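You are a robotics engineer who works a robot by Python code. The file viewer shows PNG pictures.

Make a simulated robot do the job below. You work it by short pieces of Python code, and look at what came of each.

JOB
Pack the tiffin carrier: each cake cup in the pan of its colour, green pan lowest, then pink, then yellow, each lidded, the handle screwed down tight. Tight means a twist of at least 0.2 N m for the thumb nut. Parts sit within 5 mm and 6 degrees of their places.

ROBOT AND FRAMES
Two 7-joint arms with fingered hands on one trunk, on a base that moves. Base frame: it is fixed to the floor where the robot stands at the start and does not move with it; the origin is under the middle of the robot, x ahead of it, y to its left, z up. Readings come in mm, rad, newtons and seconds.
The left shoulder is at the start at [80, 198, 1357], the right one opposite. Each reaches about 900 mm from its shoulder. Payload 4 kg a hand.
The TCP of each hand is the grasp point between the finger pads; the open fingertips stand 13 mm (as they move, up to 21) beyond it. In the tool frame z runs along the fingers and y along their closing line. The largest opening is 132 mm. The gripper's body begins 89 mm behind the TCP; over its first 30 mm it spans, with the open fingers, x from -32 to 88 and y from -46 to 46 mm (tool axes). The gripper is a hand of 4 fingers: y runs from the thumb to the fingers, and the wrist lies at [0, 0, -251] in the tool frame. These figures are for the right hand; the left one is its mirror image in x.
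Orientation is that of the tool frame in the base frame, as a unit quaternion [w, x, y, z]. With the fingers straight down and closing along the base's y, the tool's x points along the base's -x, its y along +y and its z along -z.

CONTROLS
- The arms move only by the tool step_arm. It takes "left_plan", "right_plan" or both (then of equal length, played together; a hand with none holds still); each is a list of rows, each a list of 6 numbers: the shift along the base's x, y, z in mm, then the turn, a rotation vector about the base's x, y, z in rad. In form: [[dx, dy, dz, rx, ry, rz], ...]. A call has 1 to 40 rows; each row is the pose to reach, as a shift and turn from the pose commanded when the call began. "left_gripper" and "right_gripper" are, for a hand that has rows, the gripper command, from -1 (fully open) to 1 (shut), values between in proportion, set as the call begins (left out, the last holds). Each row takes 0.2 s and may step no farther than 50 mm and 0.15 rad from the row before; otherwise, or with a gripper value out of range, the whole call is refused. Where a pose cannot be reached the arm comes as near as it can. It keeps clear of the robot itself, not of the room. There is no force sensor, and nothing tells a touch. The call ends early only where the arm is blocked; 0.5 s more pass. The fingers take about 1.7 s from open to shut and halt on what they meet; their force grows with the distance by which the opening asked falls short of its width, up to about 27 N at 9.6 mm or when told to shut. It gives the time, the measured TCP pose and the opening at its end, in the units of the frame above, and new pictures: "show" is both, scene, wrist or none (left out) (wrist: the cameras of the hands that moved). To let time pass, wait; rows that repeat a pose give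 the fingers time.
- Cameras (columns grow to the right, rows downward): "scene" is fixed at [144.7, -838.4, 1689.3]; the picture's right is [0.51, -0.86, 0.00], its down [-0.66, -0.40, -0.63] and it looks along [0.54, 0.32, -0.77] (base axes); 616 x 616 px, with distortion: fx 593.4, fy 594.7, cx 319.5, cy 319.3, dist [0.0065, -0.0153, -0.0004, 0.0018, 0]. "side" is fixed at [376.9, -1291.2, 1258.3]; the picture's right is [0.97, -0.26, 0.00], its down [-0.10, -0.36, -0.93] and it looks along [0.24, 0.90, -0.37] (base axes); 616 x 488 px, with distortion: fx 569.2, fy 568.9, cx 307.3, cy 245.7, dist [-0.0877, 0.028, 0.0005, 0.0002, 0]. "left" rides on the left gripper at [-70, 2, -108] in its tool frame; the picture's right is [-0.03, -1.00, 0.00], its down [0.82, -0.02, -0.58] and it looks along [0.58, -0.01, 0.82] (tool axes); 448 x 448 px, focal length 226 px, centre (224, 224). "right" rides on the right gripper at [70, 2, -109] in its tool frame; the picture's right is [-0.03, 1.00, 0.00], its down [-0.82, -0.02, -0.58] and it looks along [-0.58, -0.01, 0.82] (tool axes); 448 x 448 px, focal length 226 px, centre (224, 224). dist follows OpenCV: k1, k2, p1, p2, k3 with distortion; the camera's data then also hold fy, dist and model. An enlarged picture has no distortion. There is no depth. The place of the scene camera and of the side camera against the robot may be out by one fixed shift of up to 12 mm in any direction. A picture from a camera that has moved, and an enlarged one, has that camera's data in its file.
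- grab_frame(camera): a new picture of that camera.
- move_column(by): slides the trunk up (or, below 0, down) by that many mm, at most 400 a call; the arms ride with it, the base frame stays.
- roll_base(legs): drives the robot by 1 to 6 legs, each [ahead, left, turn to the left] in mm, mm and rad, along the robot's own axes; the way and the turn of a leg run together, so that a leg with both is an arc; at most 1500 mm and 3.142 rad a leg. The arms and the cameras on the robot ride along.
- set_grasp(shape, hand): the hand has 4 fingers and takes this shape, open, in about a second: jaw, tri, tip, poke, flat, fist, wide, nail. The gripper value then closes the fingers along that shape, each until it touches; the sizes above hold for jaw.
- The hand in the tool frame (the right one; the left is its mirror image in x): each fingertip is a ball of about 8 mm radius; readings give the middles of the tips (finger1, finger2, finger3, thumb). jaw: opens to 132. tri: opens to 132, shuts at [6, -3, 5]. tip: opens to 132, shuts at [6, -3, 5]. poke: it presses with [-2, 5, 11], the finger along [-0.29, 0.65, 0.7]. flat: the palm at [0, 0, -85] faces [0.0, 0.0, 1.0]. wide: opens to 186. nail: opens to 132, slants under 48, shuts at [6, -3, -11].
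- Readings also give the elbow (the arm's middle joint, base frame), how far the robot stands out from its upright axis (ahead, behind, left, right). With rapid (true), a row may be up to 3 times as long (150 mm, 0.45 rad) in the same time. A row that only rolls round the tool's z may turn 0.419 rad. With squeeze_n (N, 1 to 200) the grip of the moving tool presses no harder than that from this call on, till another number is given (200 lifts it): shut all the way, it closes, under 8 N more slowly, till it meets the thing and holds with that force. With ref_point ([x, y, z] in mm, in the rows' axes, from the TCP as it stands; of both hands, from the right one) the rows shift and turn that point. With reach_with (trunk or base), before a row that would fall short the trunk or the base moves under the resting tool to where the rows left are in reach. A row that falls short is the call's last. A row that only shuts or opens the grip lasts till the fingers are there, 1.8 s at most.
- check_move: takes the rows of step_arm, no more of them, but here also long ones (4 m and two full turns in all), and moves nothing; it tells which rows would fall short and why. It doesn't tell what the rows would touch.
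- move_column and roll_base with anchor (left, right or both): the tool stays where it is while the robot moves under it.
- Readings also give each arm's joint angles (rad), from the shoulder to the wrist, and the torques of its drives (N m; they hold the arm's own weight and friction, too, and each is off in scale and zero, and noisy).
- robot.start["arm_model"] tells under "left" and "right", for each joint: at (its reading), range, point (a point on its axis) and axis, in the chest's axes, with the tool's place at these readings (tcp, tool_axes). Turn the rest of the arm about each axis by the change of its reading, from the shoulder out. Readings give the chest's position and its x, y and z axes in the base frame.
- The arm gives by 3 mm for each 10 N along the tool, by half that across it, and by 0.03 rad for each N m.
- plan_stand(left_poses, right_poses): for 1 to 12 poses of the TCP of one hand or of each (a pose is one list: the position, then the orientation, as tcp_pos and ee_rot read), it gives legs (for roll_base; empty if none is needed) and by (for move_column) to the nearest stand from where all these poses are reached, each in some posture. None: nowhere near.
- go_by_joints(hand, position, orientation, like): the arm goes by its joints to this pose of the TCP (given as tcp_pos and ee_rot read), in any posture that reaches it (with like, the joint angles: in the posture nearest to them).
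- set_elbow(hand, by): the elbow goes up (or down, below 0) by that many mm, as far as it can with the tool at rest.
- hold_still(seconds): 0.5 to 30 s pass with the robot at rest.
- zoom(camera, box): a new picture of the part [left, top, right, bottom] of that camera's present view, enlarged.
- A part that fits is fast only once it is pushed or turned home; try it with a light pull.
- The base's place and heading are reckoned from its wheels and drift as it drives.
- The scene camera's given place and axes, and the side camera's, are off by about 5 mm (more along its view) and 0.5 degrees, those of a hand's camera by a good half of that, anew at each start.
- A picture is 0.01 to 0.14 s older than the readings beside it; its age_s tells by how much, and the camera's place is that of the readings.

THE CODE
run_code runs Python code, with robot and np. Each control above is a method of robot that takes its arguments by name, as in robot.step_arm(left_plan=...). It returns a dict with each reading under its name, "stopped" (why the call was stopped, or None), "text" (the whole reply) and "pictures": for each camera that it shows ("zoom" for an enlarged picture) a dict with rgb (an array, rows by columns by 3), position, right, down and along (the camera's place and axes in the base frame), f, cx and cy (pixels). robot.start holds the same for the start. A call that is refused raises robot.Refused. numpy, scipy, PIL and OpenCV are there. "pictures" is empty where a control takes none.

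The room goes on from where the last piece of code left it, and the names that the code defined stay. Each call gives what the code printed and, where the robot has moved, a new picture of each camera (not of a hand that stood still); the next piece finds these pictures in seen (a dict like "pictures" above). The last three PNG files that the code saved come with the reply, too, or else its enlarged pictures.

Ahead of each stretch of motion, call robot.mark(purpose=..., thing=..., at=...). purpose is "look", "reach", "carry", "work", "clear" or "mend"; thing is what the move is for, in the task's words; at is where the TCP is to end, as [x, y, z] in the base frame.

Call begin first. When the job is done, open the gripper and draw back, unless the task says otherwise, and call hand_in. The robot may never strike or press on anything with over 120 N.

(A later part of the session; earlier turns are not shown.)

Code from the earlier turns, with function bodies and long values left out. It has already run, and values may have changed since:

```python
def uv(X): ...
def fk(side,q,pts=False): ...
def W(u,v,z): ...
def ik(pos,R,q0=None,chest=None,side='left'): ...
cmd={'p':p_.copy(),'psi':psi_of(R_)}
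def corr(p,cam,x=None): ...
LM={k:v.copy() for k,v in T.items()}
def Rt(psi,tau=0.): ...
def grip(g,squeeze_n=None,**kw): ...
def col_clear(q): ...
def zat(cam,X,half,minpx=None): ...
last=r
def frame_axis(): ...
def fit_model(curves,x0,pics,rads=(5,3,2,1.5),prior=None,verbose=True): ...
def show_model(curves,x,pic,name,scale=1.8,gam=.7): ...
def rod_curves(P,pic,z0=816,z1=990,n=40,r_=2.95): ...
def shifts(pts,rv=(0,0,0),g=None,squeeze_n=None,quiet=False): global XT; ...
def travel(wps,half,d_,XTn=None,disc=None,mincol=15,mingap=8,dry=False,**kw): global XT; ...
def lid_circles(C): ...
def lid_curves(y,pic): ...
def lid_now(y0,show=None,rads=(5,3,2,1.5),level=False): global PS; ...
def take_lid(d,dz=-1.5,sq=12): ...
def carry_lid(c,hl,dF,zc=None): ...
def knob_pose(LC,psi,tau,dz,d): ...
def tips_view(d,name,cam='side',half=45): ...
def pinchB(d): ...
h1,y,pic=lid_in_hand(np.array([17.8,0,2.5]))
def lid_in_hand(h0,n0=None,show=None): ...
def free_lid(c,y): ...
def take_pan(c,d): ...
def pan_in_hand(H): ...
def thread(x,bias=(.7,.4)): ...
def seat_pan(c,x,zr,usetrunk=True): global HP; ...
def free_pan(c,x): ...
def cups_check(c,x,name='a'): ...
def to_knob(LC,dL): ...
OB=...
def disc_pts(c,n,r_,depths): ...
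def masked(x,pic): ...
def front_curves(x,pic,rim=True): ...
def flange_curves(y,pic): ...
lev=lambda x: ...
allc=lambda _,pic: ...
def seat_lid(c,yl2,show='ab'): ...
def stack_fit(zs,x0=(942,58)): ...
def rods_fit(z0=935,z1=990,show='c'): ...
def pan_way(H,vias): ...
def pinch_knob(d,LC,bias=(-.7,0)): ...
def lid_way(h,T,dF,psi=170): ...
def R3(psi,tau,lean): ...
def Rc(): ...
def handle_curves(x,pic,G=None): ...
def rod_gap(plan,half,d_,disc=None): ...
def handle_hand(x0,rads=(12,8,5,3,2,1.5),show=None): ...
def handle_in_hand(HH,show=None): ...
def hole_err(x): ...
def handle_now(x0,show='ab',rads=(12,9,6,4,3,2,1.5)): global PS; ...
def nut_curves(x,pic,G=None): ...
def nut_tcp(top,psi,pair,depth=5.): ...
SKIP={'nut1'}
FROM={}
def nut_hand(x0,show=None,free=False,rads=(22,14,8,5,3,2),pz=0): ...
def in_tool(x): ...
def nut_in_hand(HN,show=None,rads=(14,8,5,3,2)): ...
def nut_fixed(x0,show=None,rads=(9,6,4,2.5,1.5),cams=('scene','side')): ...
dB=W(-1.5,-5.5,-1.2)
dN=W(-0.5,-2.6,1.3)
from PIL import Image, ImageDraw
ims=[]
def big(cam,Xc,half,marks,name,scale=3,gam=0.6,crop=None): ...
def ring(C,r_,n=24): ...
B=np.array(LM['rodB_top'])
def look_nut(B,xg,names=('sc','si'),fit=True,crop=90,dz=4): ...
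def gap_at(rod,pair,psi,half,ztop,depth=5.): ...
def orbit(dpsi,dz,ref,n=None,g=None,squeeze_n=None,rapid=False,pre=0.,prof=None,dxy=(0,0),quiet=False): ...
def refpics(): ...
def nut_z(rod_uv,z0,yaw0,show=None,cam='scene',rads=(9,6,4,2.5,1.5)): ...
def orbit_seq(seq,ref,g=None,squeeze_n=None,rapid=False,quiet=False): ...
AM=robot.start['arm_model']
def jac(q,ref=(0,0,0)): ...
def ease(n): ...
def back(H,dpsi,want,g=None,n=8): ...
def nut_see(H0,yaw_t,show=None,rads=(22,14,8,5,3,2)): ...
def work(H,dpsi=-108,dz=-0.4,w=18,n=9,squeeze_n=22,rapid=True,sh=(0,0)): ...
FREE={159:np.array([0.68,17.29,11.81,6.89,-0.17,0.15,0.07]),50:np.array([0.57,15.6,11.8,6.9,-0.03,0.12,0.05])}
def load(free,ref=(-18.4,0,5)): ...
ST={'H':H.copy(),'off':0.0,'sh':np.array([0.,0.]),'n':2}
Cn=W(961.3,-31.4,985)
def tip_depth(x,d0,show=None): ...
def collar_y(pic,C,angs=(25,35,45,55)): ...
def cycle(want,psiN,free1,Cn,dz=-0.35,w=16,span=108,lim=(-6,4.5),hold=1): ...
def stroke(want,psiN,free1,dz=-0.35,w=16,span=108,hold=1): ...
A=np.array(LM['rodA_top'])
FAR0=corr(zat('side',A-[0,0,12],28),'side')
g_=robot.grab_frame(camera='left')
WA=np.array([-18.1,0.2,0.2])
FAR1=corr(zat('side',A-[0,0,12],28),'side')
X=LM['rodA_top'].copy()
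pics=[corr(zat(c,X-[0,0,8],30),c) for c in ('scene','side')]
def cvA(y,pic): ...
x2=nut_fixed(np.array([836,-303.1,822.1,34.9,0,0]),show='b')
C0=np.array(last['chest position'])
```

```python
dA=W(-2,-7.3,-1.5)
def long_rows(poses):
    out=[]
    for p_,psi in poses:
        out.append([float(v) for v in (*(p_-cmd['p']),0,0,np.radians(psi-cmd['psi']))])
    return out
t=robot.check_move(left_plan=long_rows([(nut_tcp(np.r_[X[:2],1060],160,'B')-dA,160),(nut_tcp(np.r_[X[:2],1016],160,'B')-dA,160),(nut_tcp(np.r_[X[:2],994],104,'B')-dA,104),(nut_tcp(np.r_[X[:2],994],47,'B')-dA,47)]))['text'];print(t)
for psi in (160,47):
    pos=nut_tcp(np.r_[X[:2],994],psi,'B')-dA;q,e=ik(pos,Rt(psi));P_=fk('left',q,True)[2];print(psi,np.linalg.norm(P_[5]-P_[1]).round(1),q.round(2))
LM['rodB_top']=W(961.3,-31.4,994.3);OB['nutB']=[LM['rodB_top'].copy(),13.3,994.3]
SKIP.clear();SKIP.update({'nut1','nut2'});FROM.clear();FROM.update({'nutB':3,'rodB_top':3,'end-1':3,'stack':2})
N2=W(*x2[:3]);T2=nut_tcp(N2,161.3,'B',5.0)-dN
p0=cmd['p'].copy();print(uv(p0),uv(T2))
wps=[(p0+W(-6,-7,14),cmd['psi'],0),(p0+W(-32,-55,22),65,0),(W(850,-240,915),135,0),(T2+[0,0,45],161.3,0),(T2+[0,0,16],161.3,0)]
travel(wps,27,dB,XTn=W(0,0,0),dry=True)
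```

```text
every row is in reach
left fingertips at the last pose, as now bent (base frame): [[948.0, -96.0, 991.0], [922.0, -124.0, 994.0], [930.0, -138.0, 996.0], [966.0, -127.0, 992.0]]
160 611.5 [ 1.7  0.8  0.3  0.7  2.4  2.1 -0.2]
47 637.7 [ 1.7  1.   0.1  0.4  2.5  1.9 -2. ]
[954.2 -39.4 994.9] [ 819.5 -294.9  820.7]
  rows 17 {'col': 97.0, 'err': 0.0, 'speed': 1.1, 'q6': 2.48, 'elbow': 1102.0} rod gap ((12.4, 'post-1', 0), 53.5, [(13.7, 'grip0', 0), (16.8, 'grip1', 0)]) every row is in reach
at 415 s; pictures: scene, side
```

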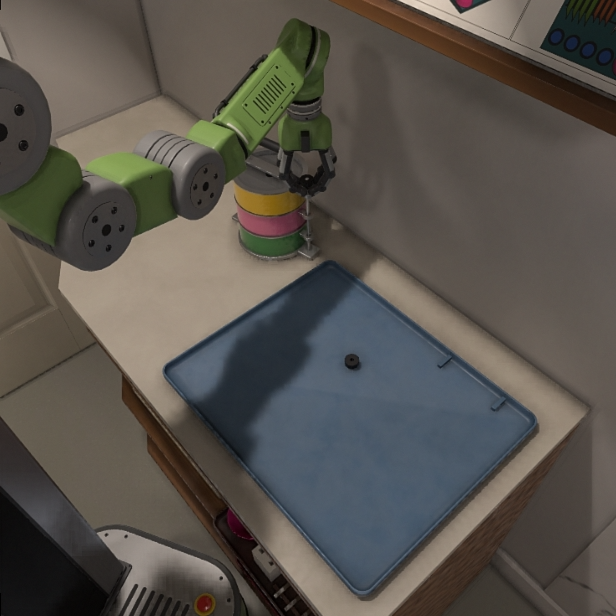

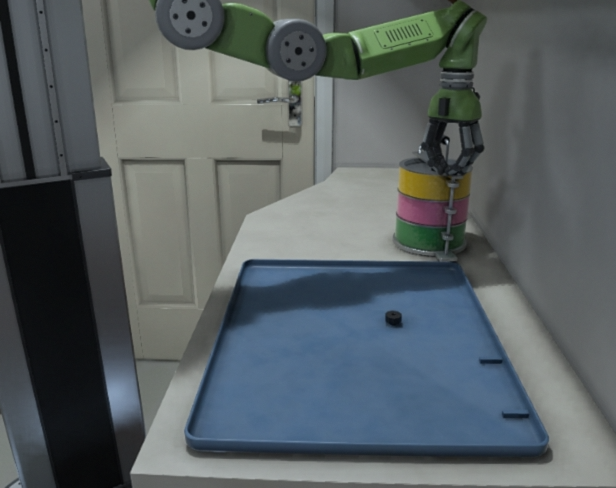

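```python
robot.mark(purpose='clear',thing='first thumb nut',at=[float(v) for v in cmd['p']])
grip(1-38/93)
robot.mark(purpose='reach',thing='second thumb nut',at=[float(v) for v in T2])
p0=cmd['p'].copy()
wps=[(p0+W(-5,-6,15),cmd['psi'],0),(p0+W(-32,-55,24),65,0),(W(850,-240,915),135,0),(T2+[0,0,45],161.3,0),(T2+[0,0,16],161.3,0)]
travel(wps,27,dB,XTn=W(0,0,0))
H,off,x=nut_see((17.9,0,16),-90,'a');print(last['left_fingertips'])
rods_fit()
```

```text
t 416.7 n 1 uvz [954.9 -39.1 995.3] err [0.8 0.3 0.4] rot [-0.7 -0.4  0.1] w 37.3 chest 1423.2 None []
  rows 17 {'col': 96.0, 'err': 0.0, 'speed': 1.1, 'q6': 2.49, 'elbow': 1102.0} rod gap ((12.2, 'post-1', 0), 53.4, [(13.5, 'grip0', 0), (16.5, 'grip1', 0)]) every row is in reach
t 421.3 n 17 uvz [ 821.4 -297.5  838.8] err [ 1.8 -2.5  2.1] rot [ 0.4 -0.8 -0.2] w 37.5 chest 1422.1 None []
  servo [ 1.2 -1.3  0.1] col 106 [0.8, -0.0, 0.25, 1.4, 2.47, 2.01, 0.82]
  fit n 113 inl 0.8
  nut [ 835.6 -301.5  819.8   72.9] in tool [15.6  0.3 17.1] flats off 1.7 psi 161.1
[[-18.1, 26.9, 5.3], [18.4, 27.4, 5.2], [17.5, -27.3, 5.1], [-18.5, -27.0, 4.9]]
  fit n 91 inl 0.81
rodA_top [919.7 147.6] -> [919.1 146.4]
  fit n 141 inl 0.71
rodB_top [961.3 -31.4] -> [961.9 -31.2]
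182.62205828542292 103.53722568258044 [940.5  57.6 994.3]
at 421 s; pictures: scene, left, side, a.png, c.png
```

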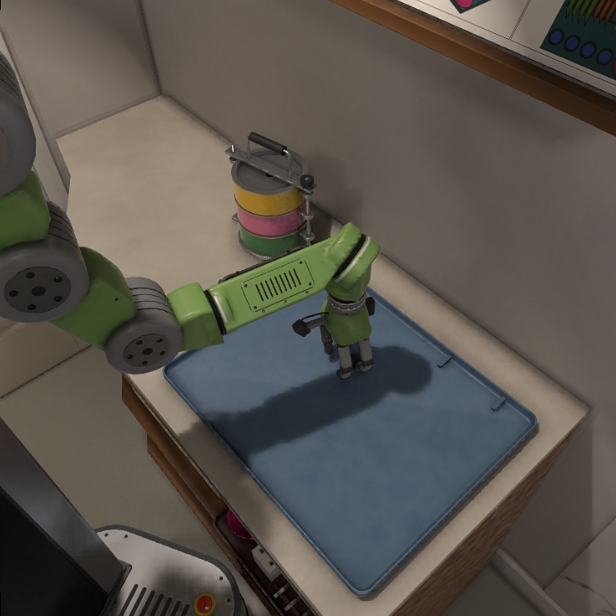

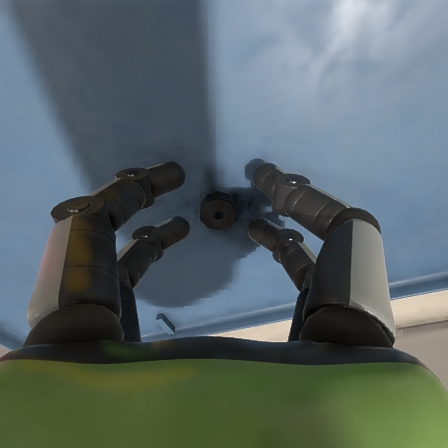

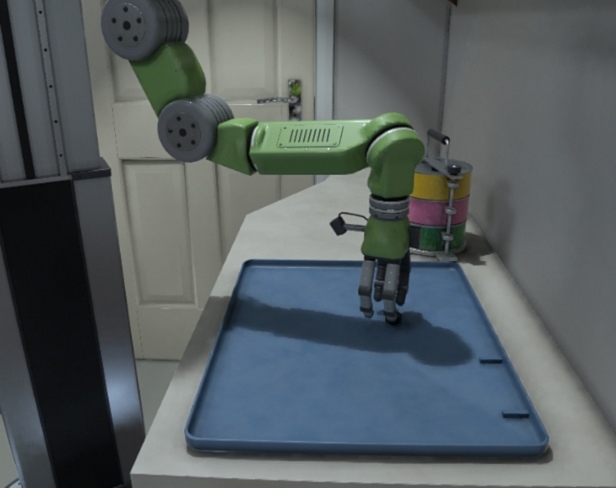

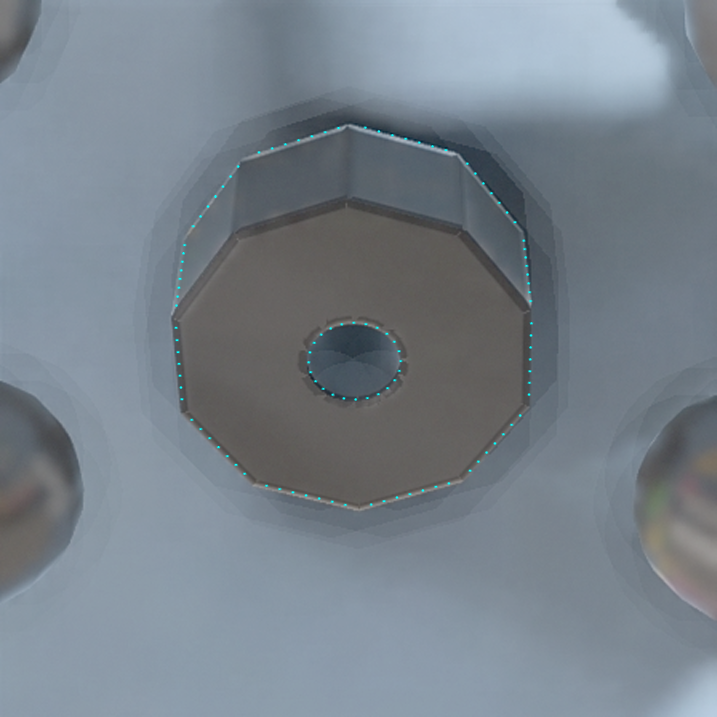

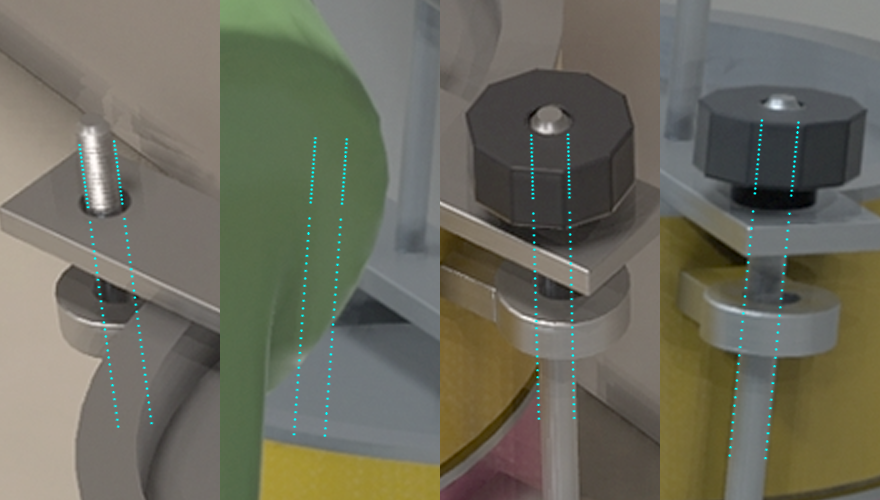

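```python
X=W(919.7,147.6,994.3);pics=[corr(zat('scene',X-[0,0,8],30),'scene'),FAR1]
y=fit_model(cvA,uv(X)[:2],pics,rads=(4,2.5,1.5,1.2));print(y.round(2));LM['rodA_top']=W(y[0],y[1],994.3)
ims=[show_model(cvA,y,p_,None,2.5) for p_ in pics]
Image.fromarray(np.hstack([im[im.shape[0]//2-250:im.shape[0]//2+250,im.shape[1]//2-200:im.shape[1]//2+200] for im in ims])).save('c.png')
xb=nut_fixed(np.array([961.5,-31.3,994.2,-30,0,0]),show='b');LM['rodB_top']=W(xb[0],xb[1],994.3);print(np.linalg.norm(LM['rodA_top']-LM['rodB_top']),frame_axis())
WB=np.array([17.5,0.3,-0.1])
dl=uv(R3(cmd['psi']+1.5,0,0)@(-WB)+Rc()@H);print(dl)
shifts([(dl[0],dl[1],-6),(dl[0],dl[1],-13),tuple(dl)],rv=(0,0,1.5))
H,off,x=nut_see(WB,-90,'a')
```

```text
fit n 75 inl 0.68
[920.6 148.1]
  fit n 223 inl 0.84
  nut [961.88, -31.43, 994.04, -34.93, -1.55, -0.03]
184.1689231529391 102.95305624333481
[ -2.    0.2 -17.2]
t 422.3 n 3 uvz [ 818.  -296.1  820.7] err [-0.8 -0.   1.1] rot [ 0.6 -0.6  0. ] w 37.5 chest 1422.1 None []
  servo [-1.3  0.8  1.3] [0.69, 8.64, 8.29, 7.1, -0.04, 0.06, 0.12]
  fit n 113 inl 0.76
  nut [ 835.4 -301.1  820.    73.1] in tool [18.8  0.2  1. ] flats off 0.4 psi 162.7
at 422 s; pictures: scene, left, side, c.png, b.png, a.png
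```

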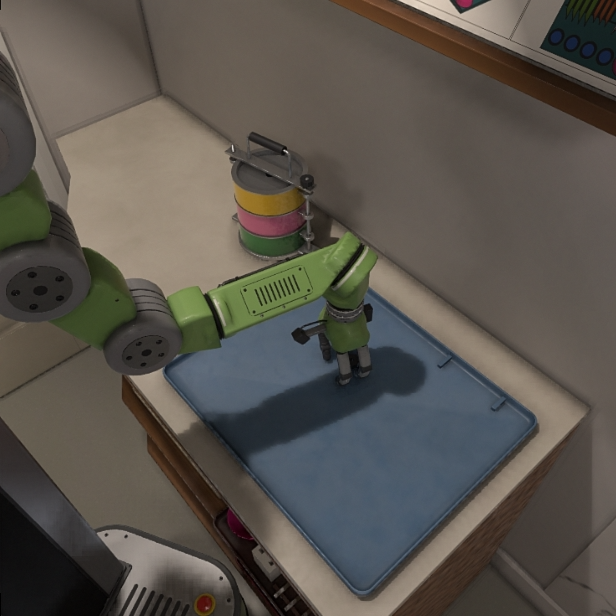

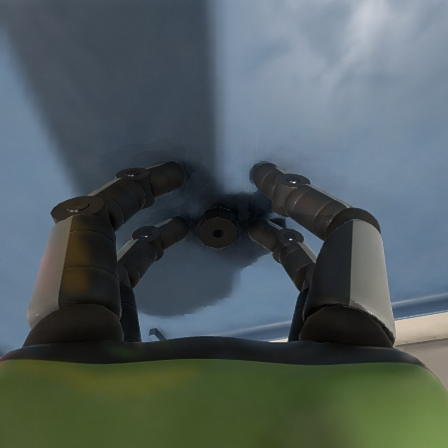

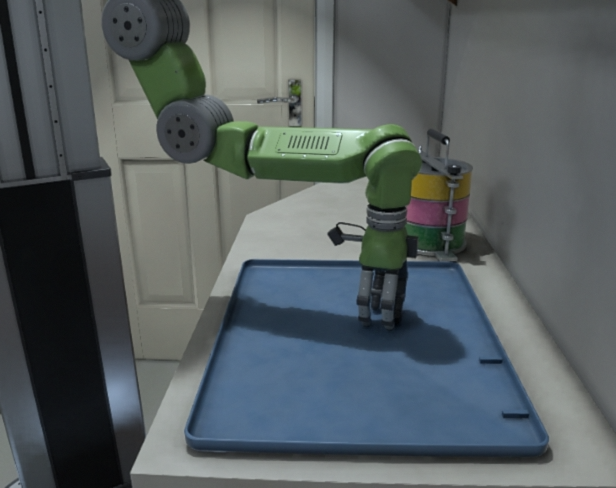

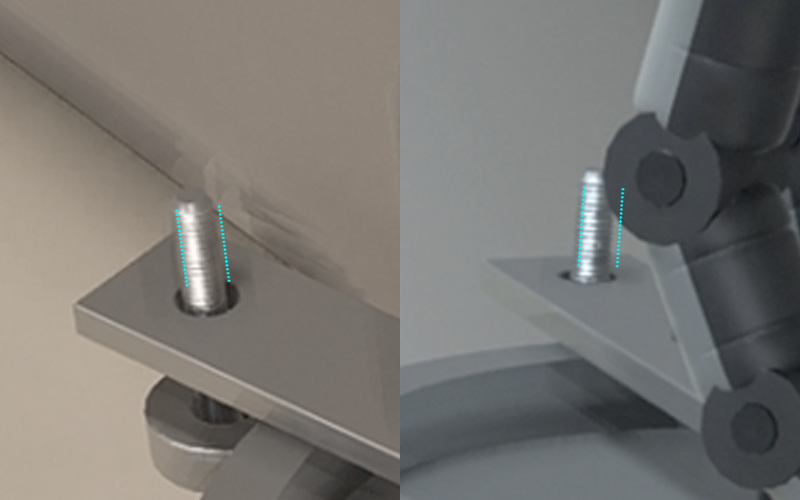

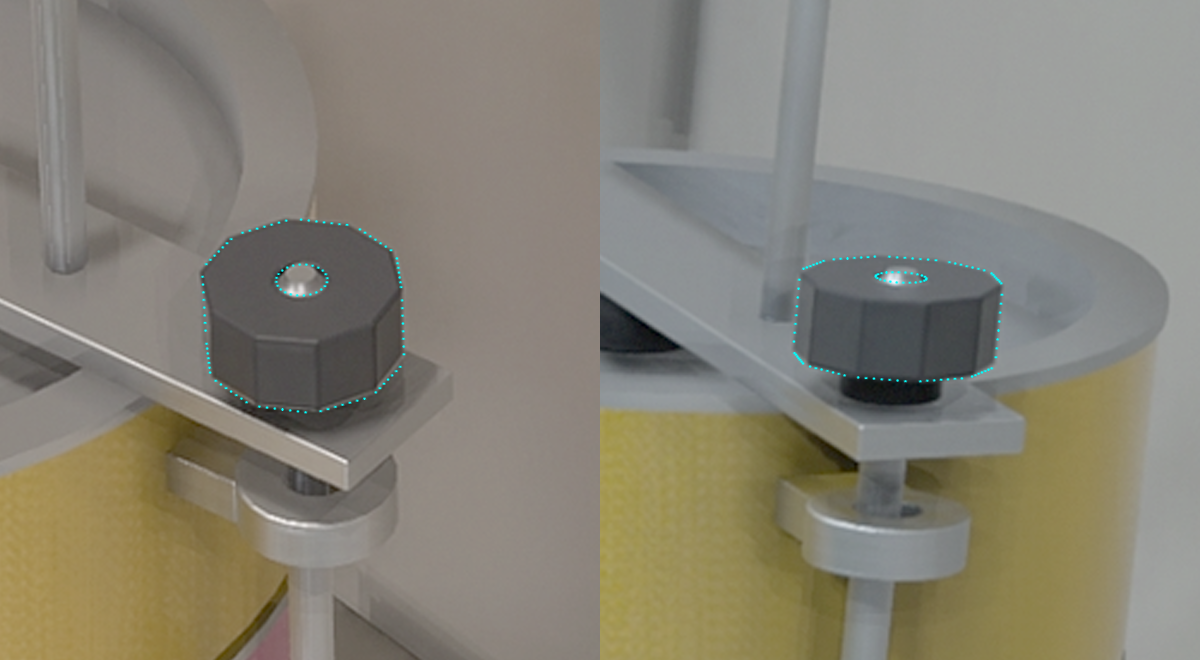

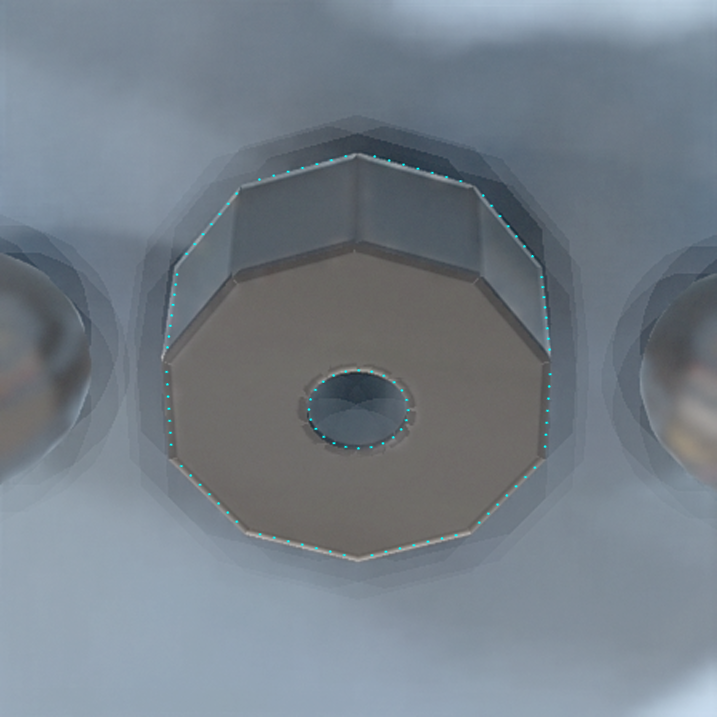

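```python
LM['rodA_top']=W(918.9,146.8,994.3)
dl=uv(Rc()@(H-WB))*0.8;print(dl)
shifts([tuple(dl),tuple(dl),tuple(dl)],g=1-16/93,squeeze_n=22)
print(last['left_fingertips'])
x=nut_hand(np.r_[x[:4],0,0],show='a',free=True);HN=in_tool(x);print(x,HN[0])
```

```text
[ 1.  -0.3 -0.9]
t 423.4 n 3 uvz [ 819.7 -296.4  819.4] err [ 1.1 -0.9 -0.6] rot [ 0.7 -0.8 -0.1] w 17.7 chest 1422.1 None []
  servo [-1.1  0.1 -1.9] [0.69, 8.99, 8.06, 6.98, -0.08, 0.08, 0.04]
[[-17.7, 3.6, -1.2], [18.6, 16.3, 4.2], [17.6, -16.6, 4.3], [-18.5, -6.6, 0.7]]
  fit n 113 inl 0.81
[ 834.3 -300.6  820.2   74.4    0.5    0.6] [17.6 -0.1 -2. ]
at 423 s; pictures: scene, left, side, a.png
```

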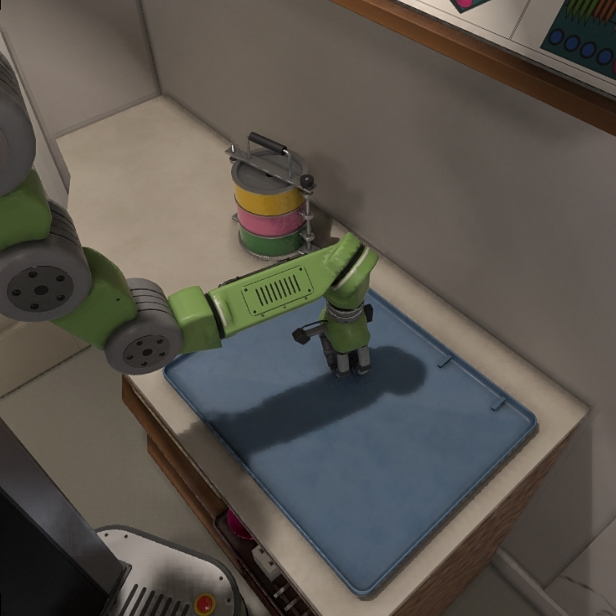

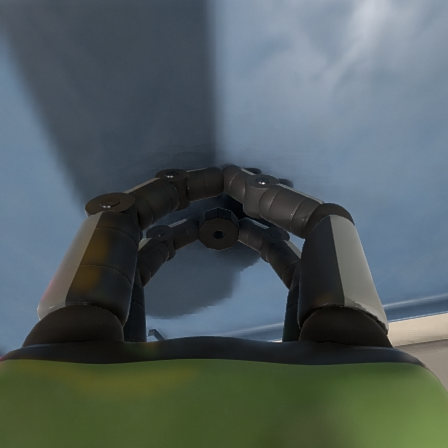

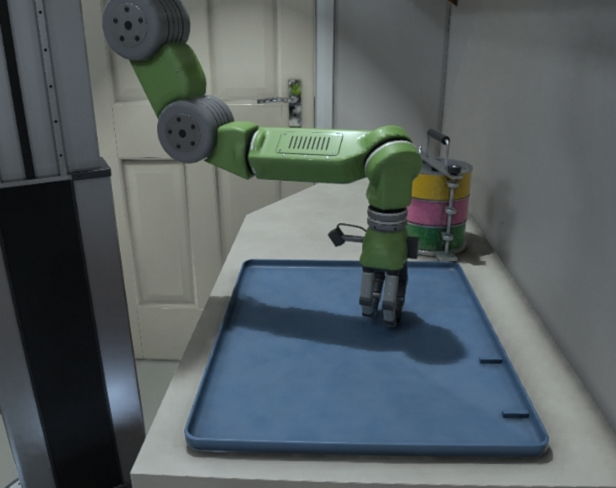

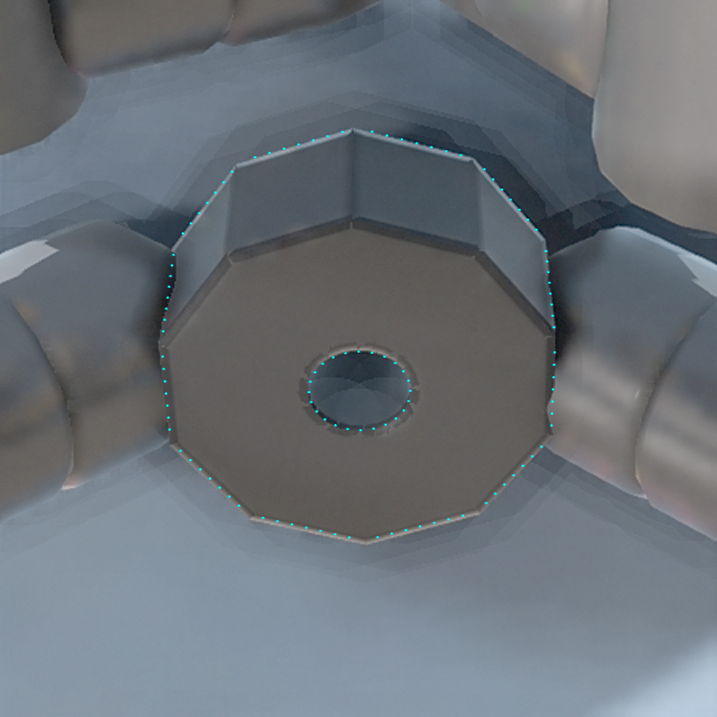

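```python
A=LM['rodA_top'].copy();dA=W(-2.3,-7.8,-1.5)
psiA=160.0
Th=A+[0,0,0.6+15.9+7]-Rt(psiA,0)@HN[0]-dA;print(uv(Th))
FROM.clear()
p0=cmd['p'].copy()
wps=[(p0+np.array([0,0,50]),cmd['psi'],0),(W(835,-110,985),psiA,0),(W(850,70,1028),psiA,0),(Th+W(-28,-2,6),psiA,0),(Th,psiA,0)]
nd=np.array([[17.6+10*np.cos(a),10*np.sin(a),z,4] for a in np.linspace(0,6.28,9) for z in (2,9)])
robot.mark(purpose='carry',thing='second thumb nut',at=[float(v) for v in Th])
travel(wps,19,dA,XTn=W(0.3,-0.1,0),disc=nd,mingap=6,dry=True)
```

```text
[ 904.6  160.5 1017.3]
  rows 17 {'col': 83.0, 'err': 0.0, 'speed': 0.82, 'q6': 2.64, 'elbow': 1100.0} rod gap ((9.2, 'post1', 16), 104.4, [(9.6, 'rodA_top', 16), (10.3, 'grip16', 16)]) every row is in reach
at 423 s; pictures: scene, side
```

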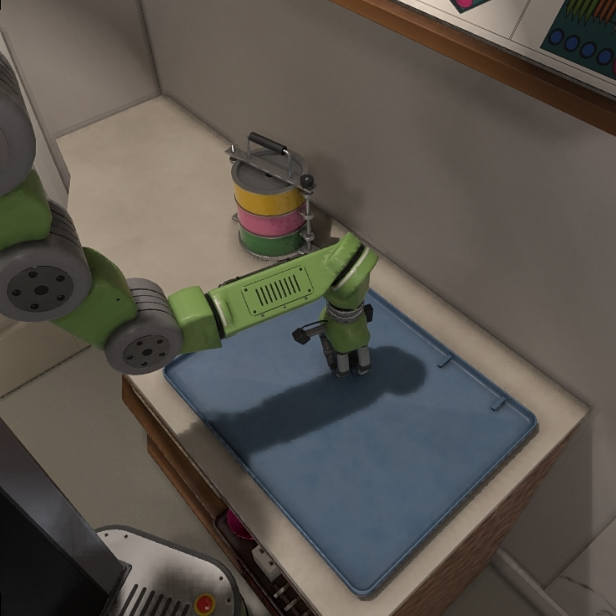

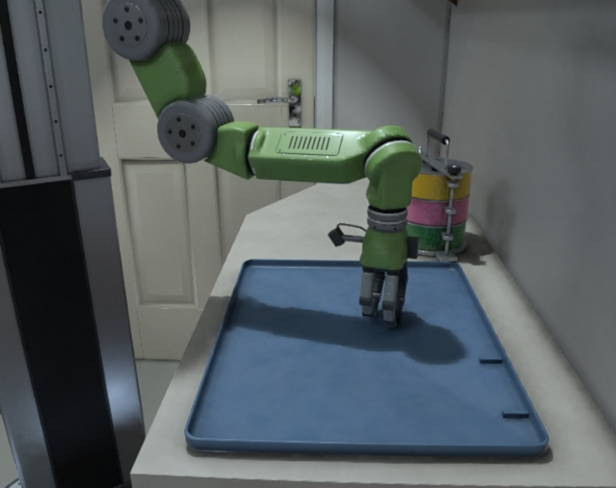

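```python
travel(wps,19,dA,XTn=W(0.3,-0.1,0),disc=nd,mingap=6)
r=nut_in_hand(HN,show='a'); print(r[1], last['left_fingertips'],last['left_joint torques'])
HN=r[0];FREEA=np.array(last['left_joint torques'])
look_nut(A,np.r_[r[1][:3]+uv(dA),r[1][3],0,0],fit=False,dz=8)
```

```text
rows 17 {'col': 83.0, 'err': 0.0, 'speed': 0.82, 'q6': 2.64, 'elbow': 1100.0} rod gap ((9.2, 'post1', 16), 104.4, [(9.6, 'rodA_top', 16), (10.3, 'grip16', 16)]) every row is in reach
t 428.0 n 17 uvz [ 907.5  158.6 1017.6] err [ 2.9 -1.9  0.3] rot [ 0.8 -0.7  0.1] w 17.5 chest 1423.3 None []
  servo [1.7 0.1 0.2] col 155 [1.71, 0.74, 0.29, 0.74, 2.37, 2.18, -0.21]
  fit n 113 inl 0.7
  nut in hand [18.65, -0.05, 0.84] change [0.97, -0.38, -2.81, -0.22, 0.33, -1.97] tilt [ 1.  -1.4]
[ 923.9  154.3 1016.8   71.5    1.    -1.4] [[-17.9, 15.8, 4.8], [18.4, 18.6, 6.3], [18.5, -17.5, 5.8], [-19.8, -15.7, 4.6]] [0.84, 18.26, 11.93, 7.21, -0.11, 0.15, 0.01]
at 428 s; pictures: scene, left, side, a.png, sc.png, si.png
```

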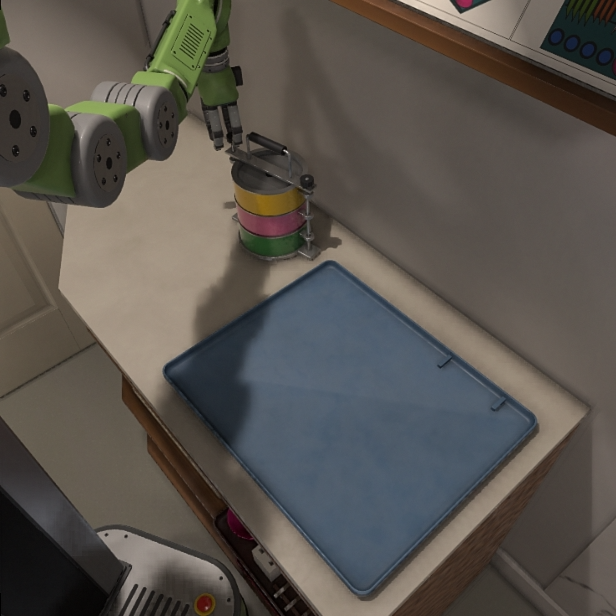

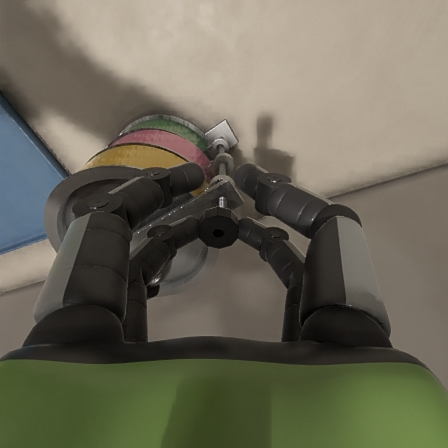

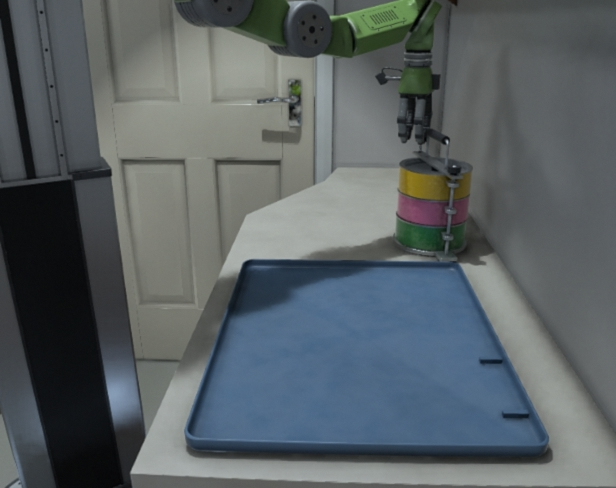

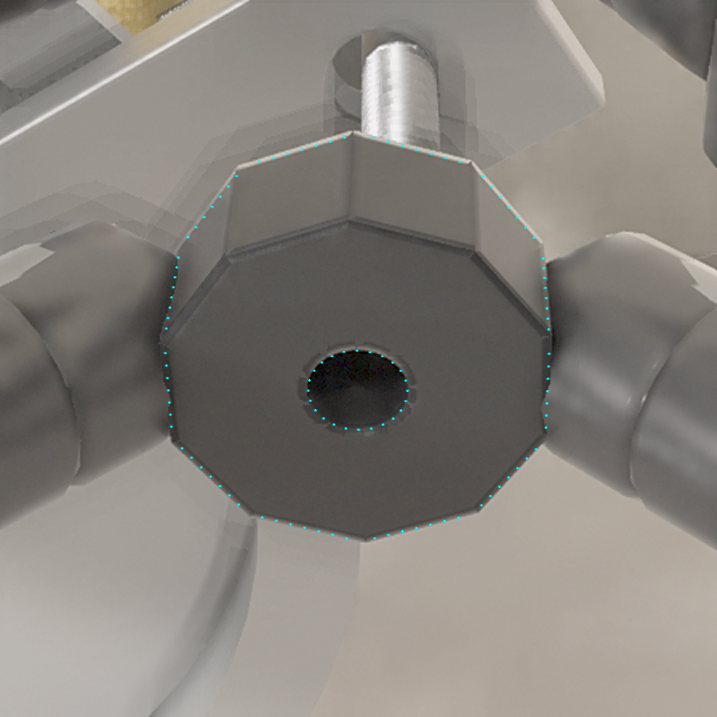

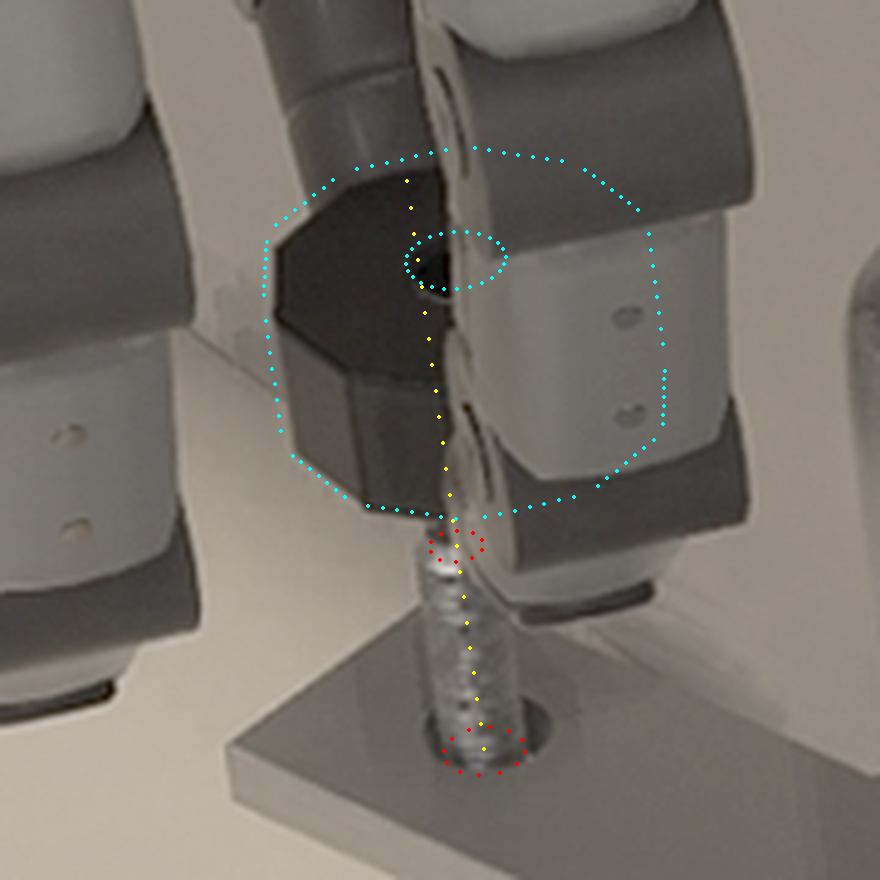

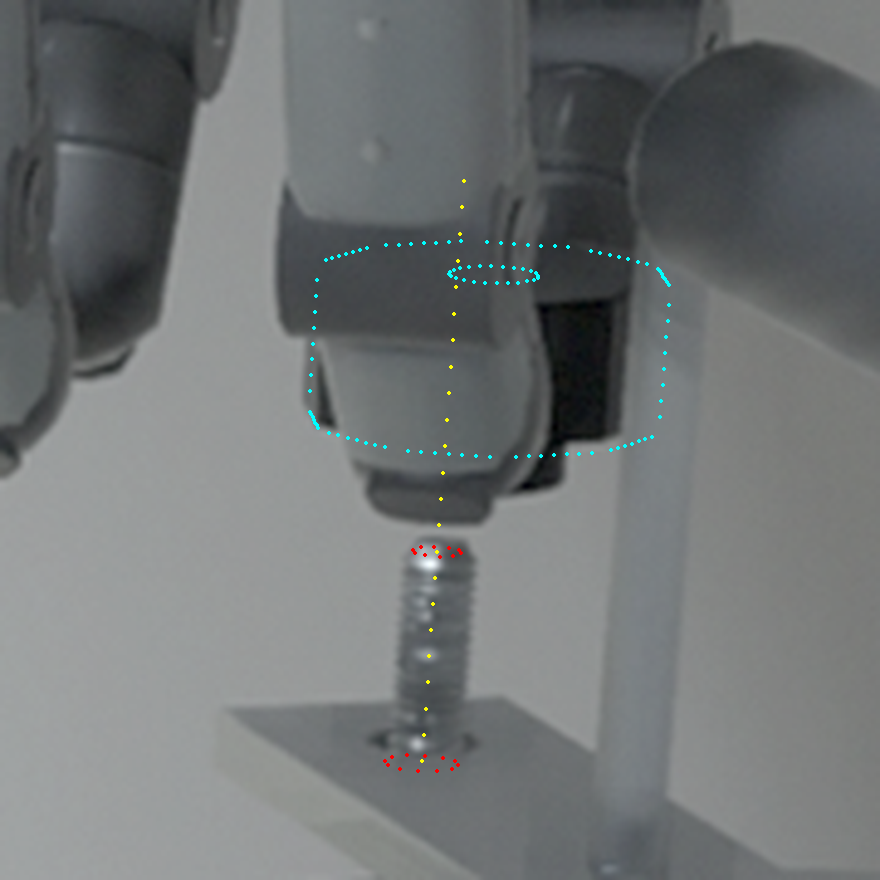

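```python
def rod_in_hand(x,z0,z1,show=None,s0=0.):
    """sideways place of the rod against the nut's axis, in the hand camera"""
    C=W(*x[:3]);pic=corr(zat('left',C-[0,0,18],26),'left');vd=C-pic['position'];vd[2]=0;vd/=np.linalg.norm(vd);sd=np.cross([0,0,1],vd)
    cv=lambda y,pic:[(q,np.ones(len(q),bool)) for q in rod_curves(C+sd*y[0],pic,z0,z1,20,y[1])]
    y=fit_model(cv,np.array([s0,2.75]),[pic],rads=(12,7,4,2.5),prior=lambda y:(y[1:]-2.75)*5)
    if show: show_model(cv,y,pic,show,1.6,.5)
    return y,uv(sd)
x=r[1]
print(rod_in_hand(x,981,990,'a',3.3))
xf=look_nut(A,np.r_[920.7,142.9,1016.2,71.5,0,0],dz=8)
```

```text
fit n 38 inl 0.76
(array([3.1, 3.3]), array([ 0.3,  0.9, -0. ]))
  fit n 200 inl 0.62
  nut [919.24, 140.97, 1017.44, 68.28, 2.86, 0.12]
at 428 s; pictures: a.png, sc.png, si.png
```

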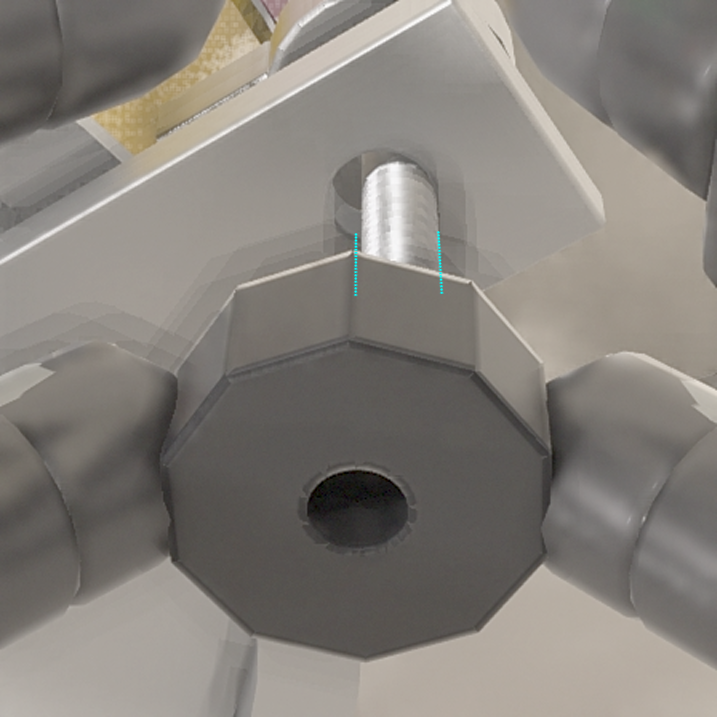

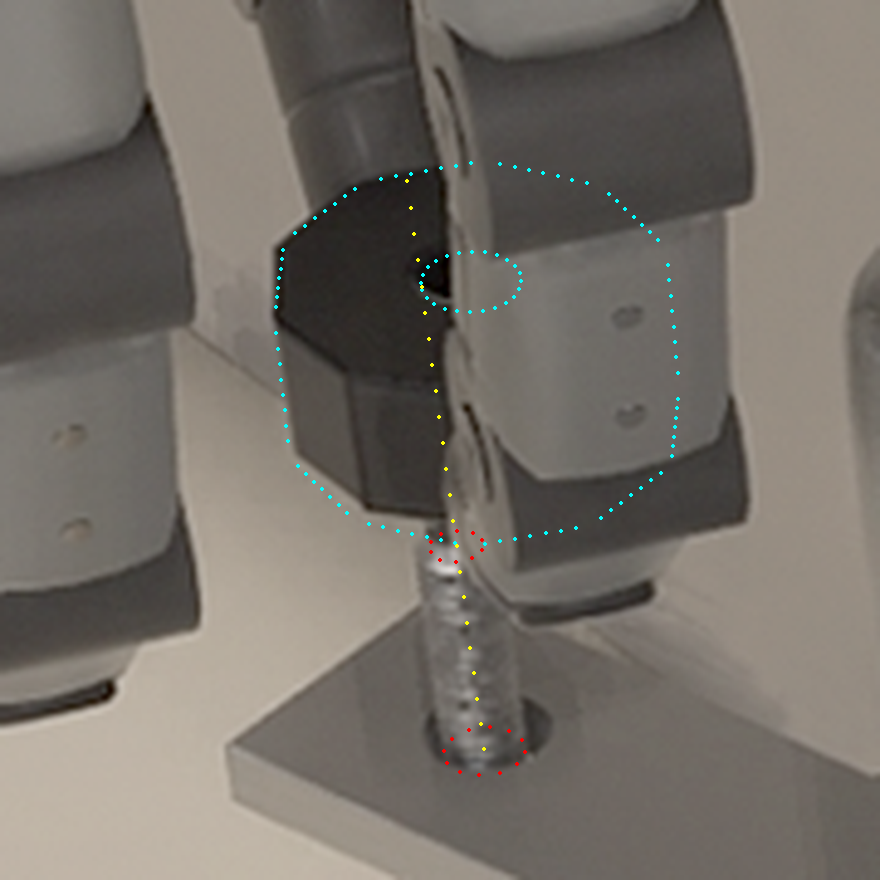

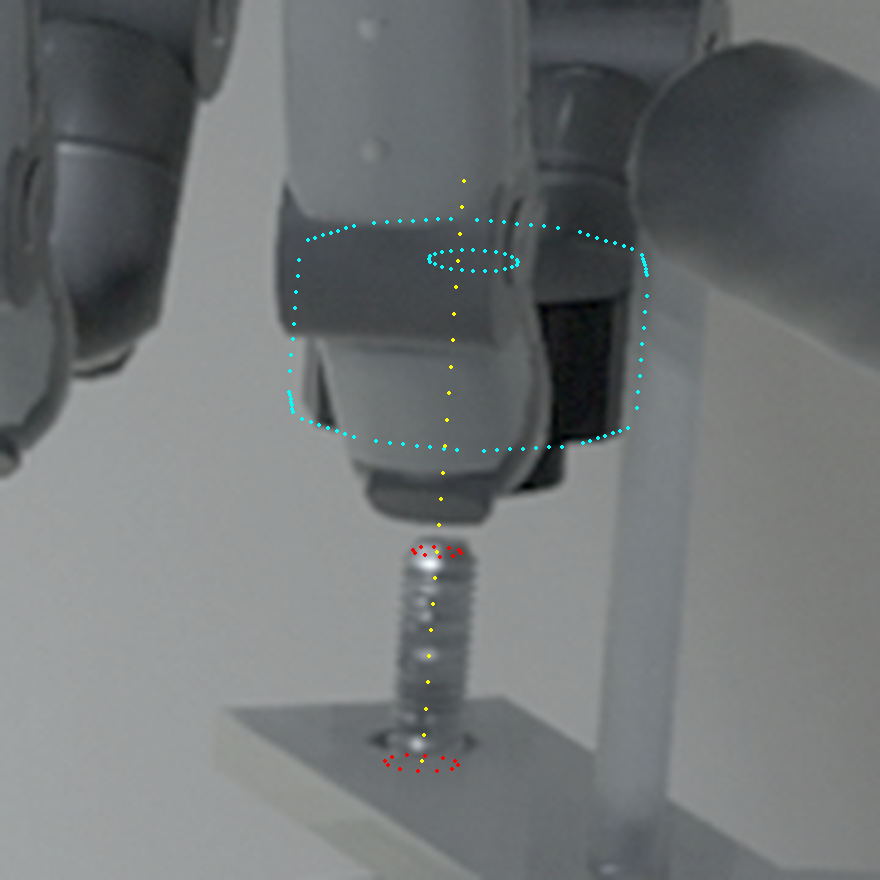

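```python
shifts([(-1.0,2.6,-1.2),(-1.6,4.1,-3.5)])
r=nut_in_hand(HN); print(r[1], last['left_fingertips']);HN=r[0];x=r[1]
print(rod_in_hand(x,976,984,'a',0))
look_nut(A,np.r_[919.2,146.9,1013,71.5,0,0],fit=False,dz=8)
```

```text
t 429.0 n 2 uvz [ 905.3  164.7 1014.3] err [0.5 0.1 0.3] rot [ 0.8 -0.7  0.1] w 17.5 chest 1423.3 None []
  servo [-1.3  1.  -1.1] [0.49, 18.36, 11.88, 7.35, -0.1, 0.19, 0.03]
  fit n 113 inl 0.7
  nut in hand [18.5, -0.11, 0.67] change [-0.12, 0.1, 0.16, -0.76, -0.09, -0.02] tilt [ 1.  -1.5]
[ 920.8  159.4 1012.4   70.7    1.    -1.5] [[-17.9, 15.8, 4.8], [18.4, 18.6, 6.3], [18.5, -17.5, 5.8], [-19.8, -15.7, 4.6]]
  fit n 34 inl 0.71
(array([-0.6,  2.7]), array([ 0.3,  0.9, -0. ]))
at 429 s; pictures: scene, left, side, a.png, sc.png, si.png
```

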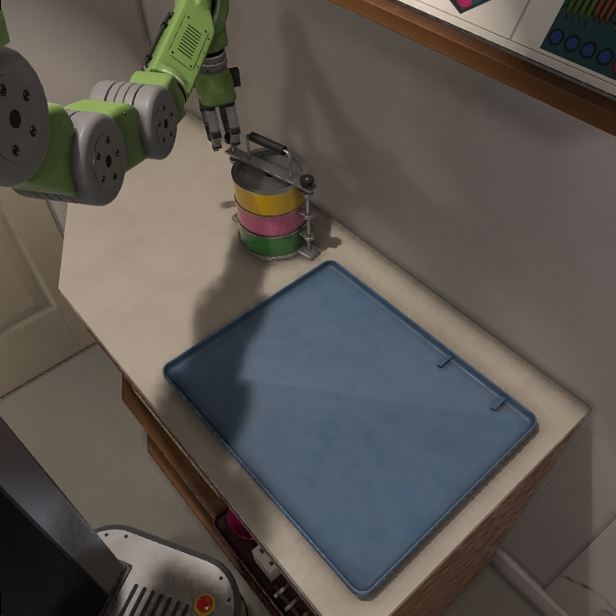

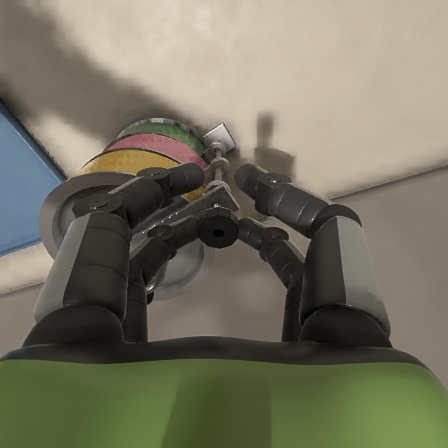

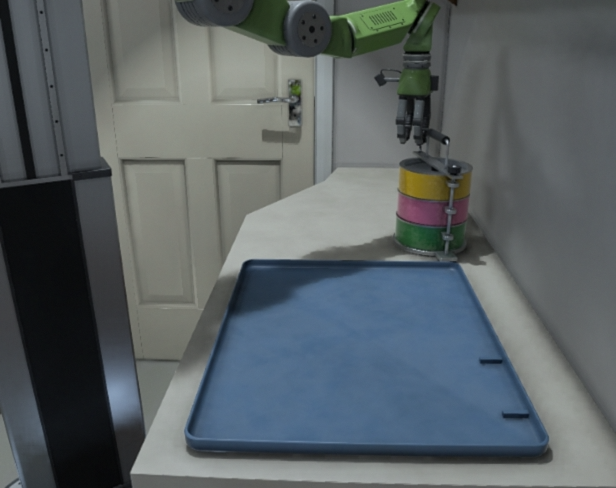

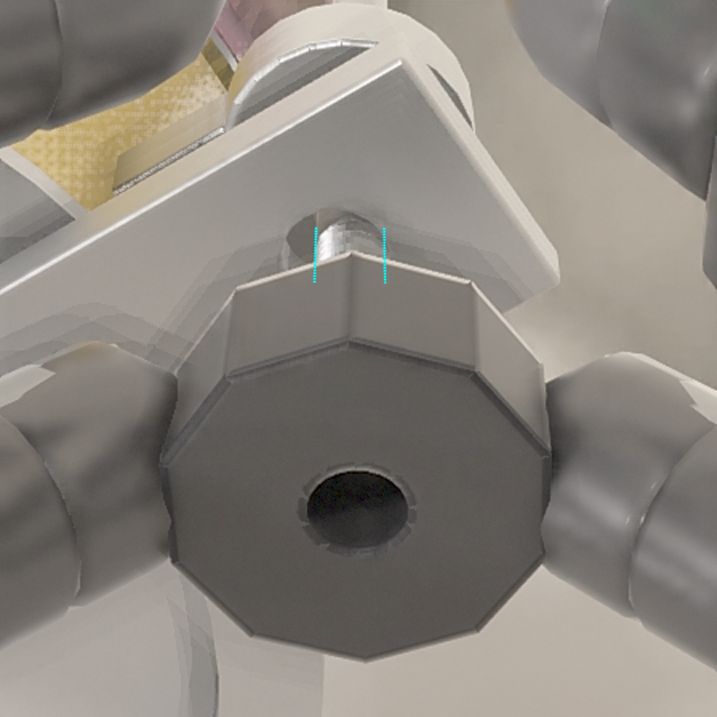

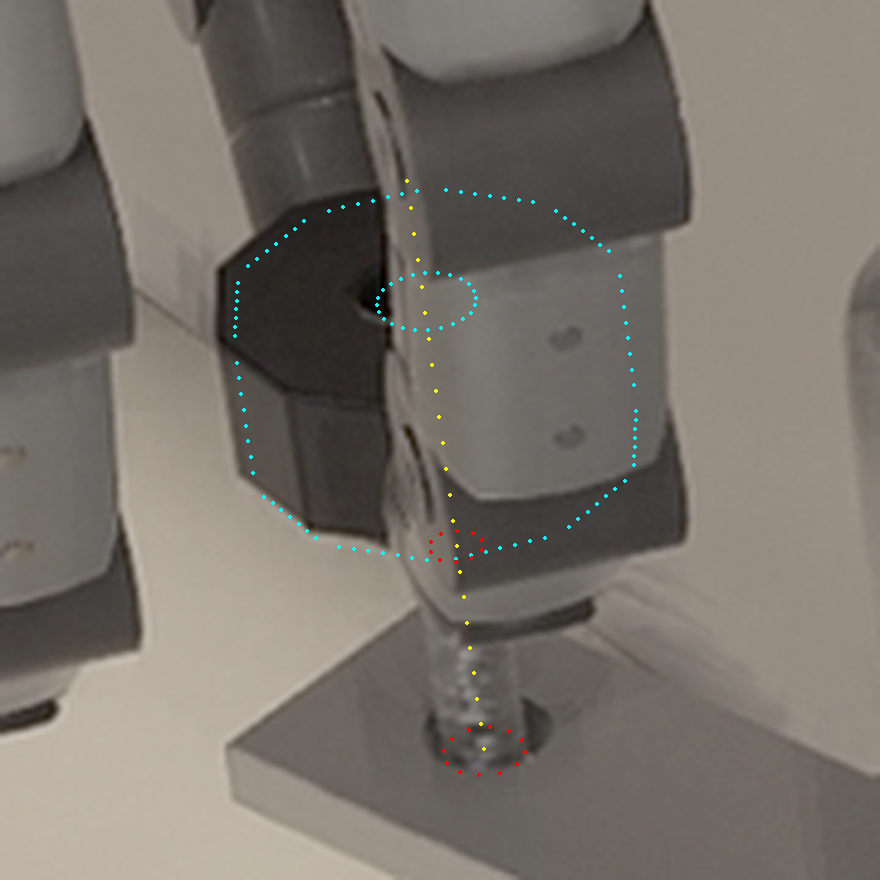

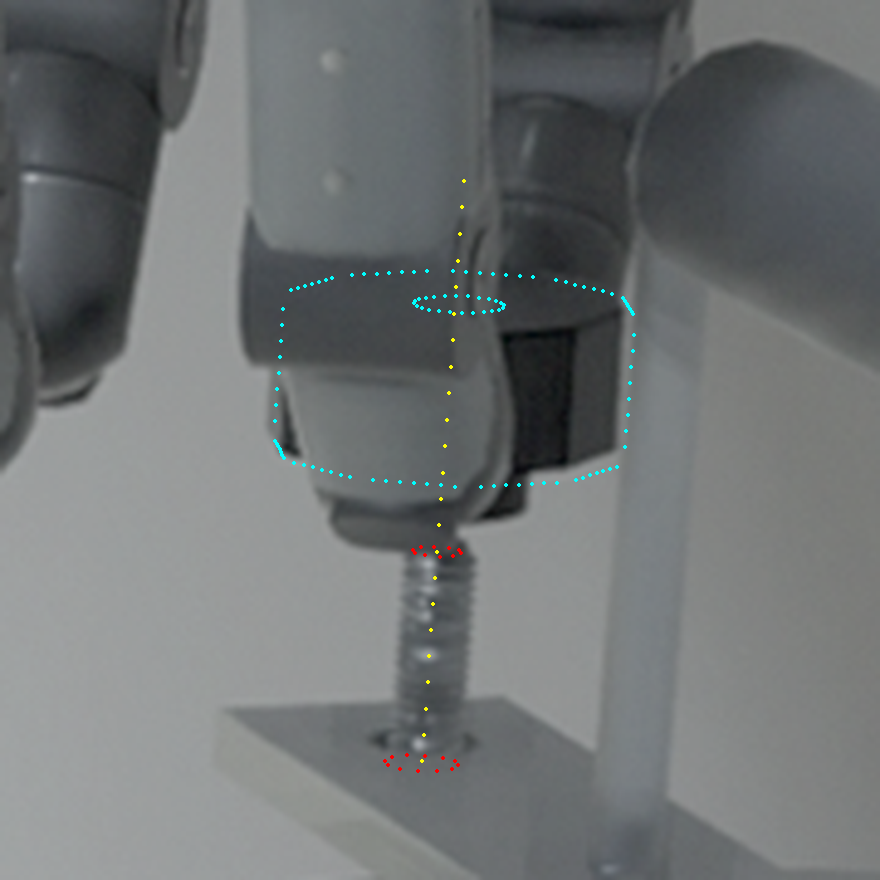

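```python
shifts([(0.5,-0.6,-1.5),(0.5,-0.6,-4.5),(0.5,-0.6,-7.5),(0.5,-0.6,-10)])
r=nut_in_hand(HN,show='a'); print(r[1], last['left_fingertips']);x=r[1];load(np.array([0.6,18.3,11.9,7.3,-0.1,0.17,0.03]),(18,0,5))
look_nut(A,np.r_[919.2,146.9,1004,71.5,0,0],fit=False,dz=4)
```

```text
t 430.3 n 4 uvz [ 906.1  163.7 1005.6] err [ 2.2 -1.3  2.7] rot [ 0.7 -0.7  0.1] w 17.4 chest 1423.3 None []
  servo [0.  0.1 2.3] [0.95, 18.34, 11.32, 7.06, 0.01, 0.02, 0.07]
  fit n 112 inl 0.92
  nut in hand [17.52, -0.28, -0.76] change [-0.89, 0.48, 1.42, 1.92, -0.28, 1.07] tilt [ 0.8 -0.4]
[ 920.5  159.5 1006.2   72.8    0.8   -0.4] [[-17.9, 15.8, 4.8], [17.8, 17.1, 4.8], [18.5, -17.5, 5.8], [-19.8, -15.7, 4.6]]
  F [ 0.9  0.6 -1.2] twist 0.025
at 430 s; pictures: scene, left, side, a.png, sc.png, si.png
```

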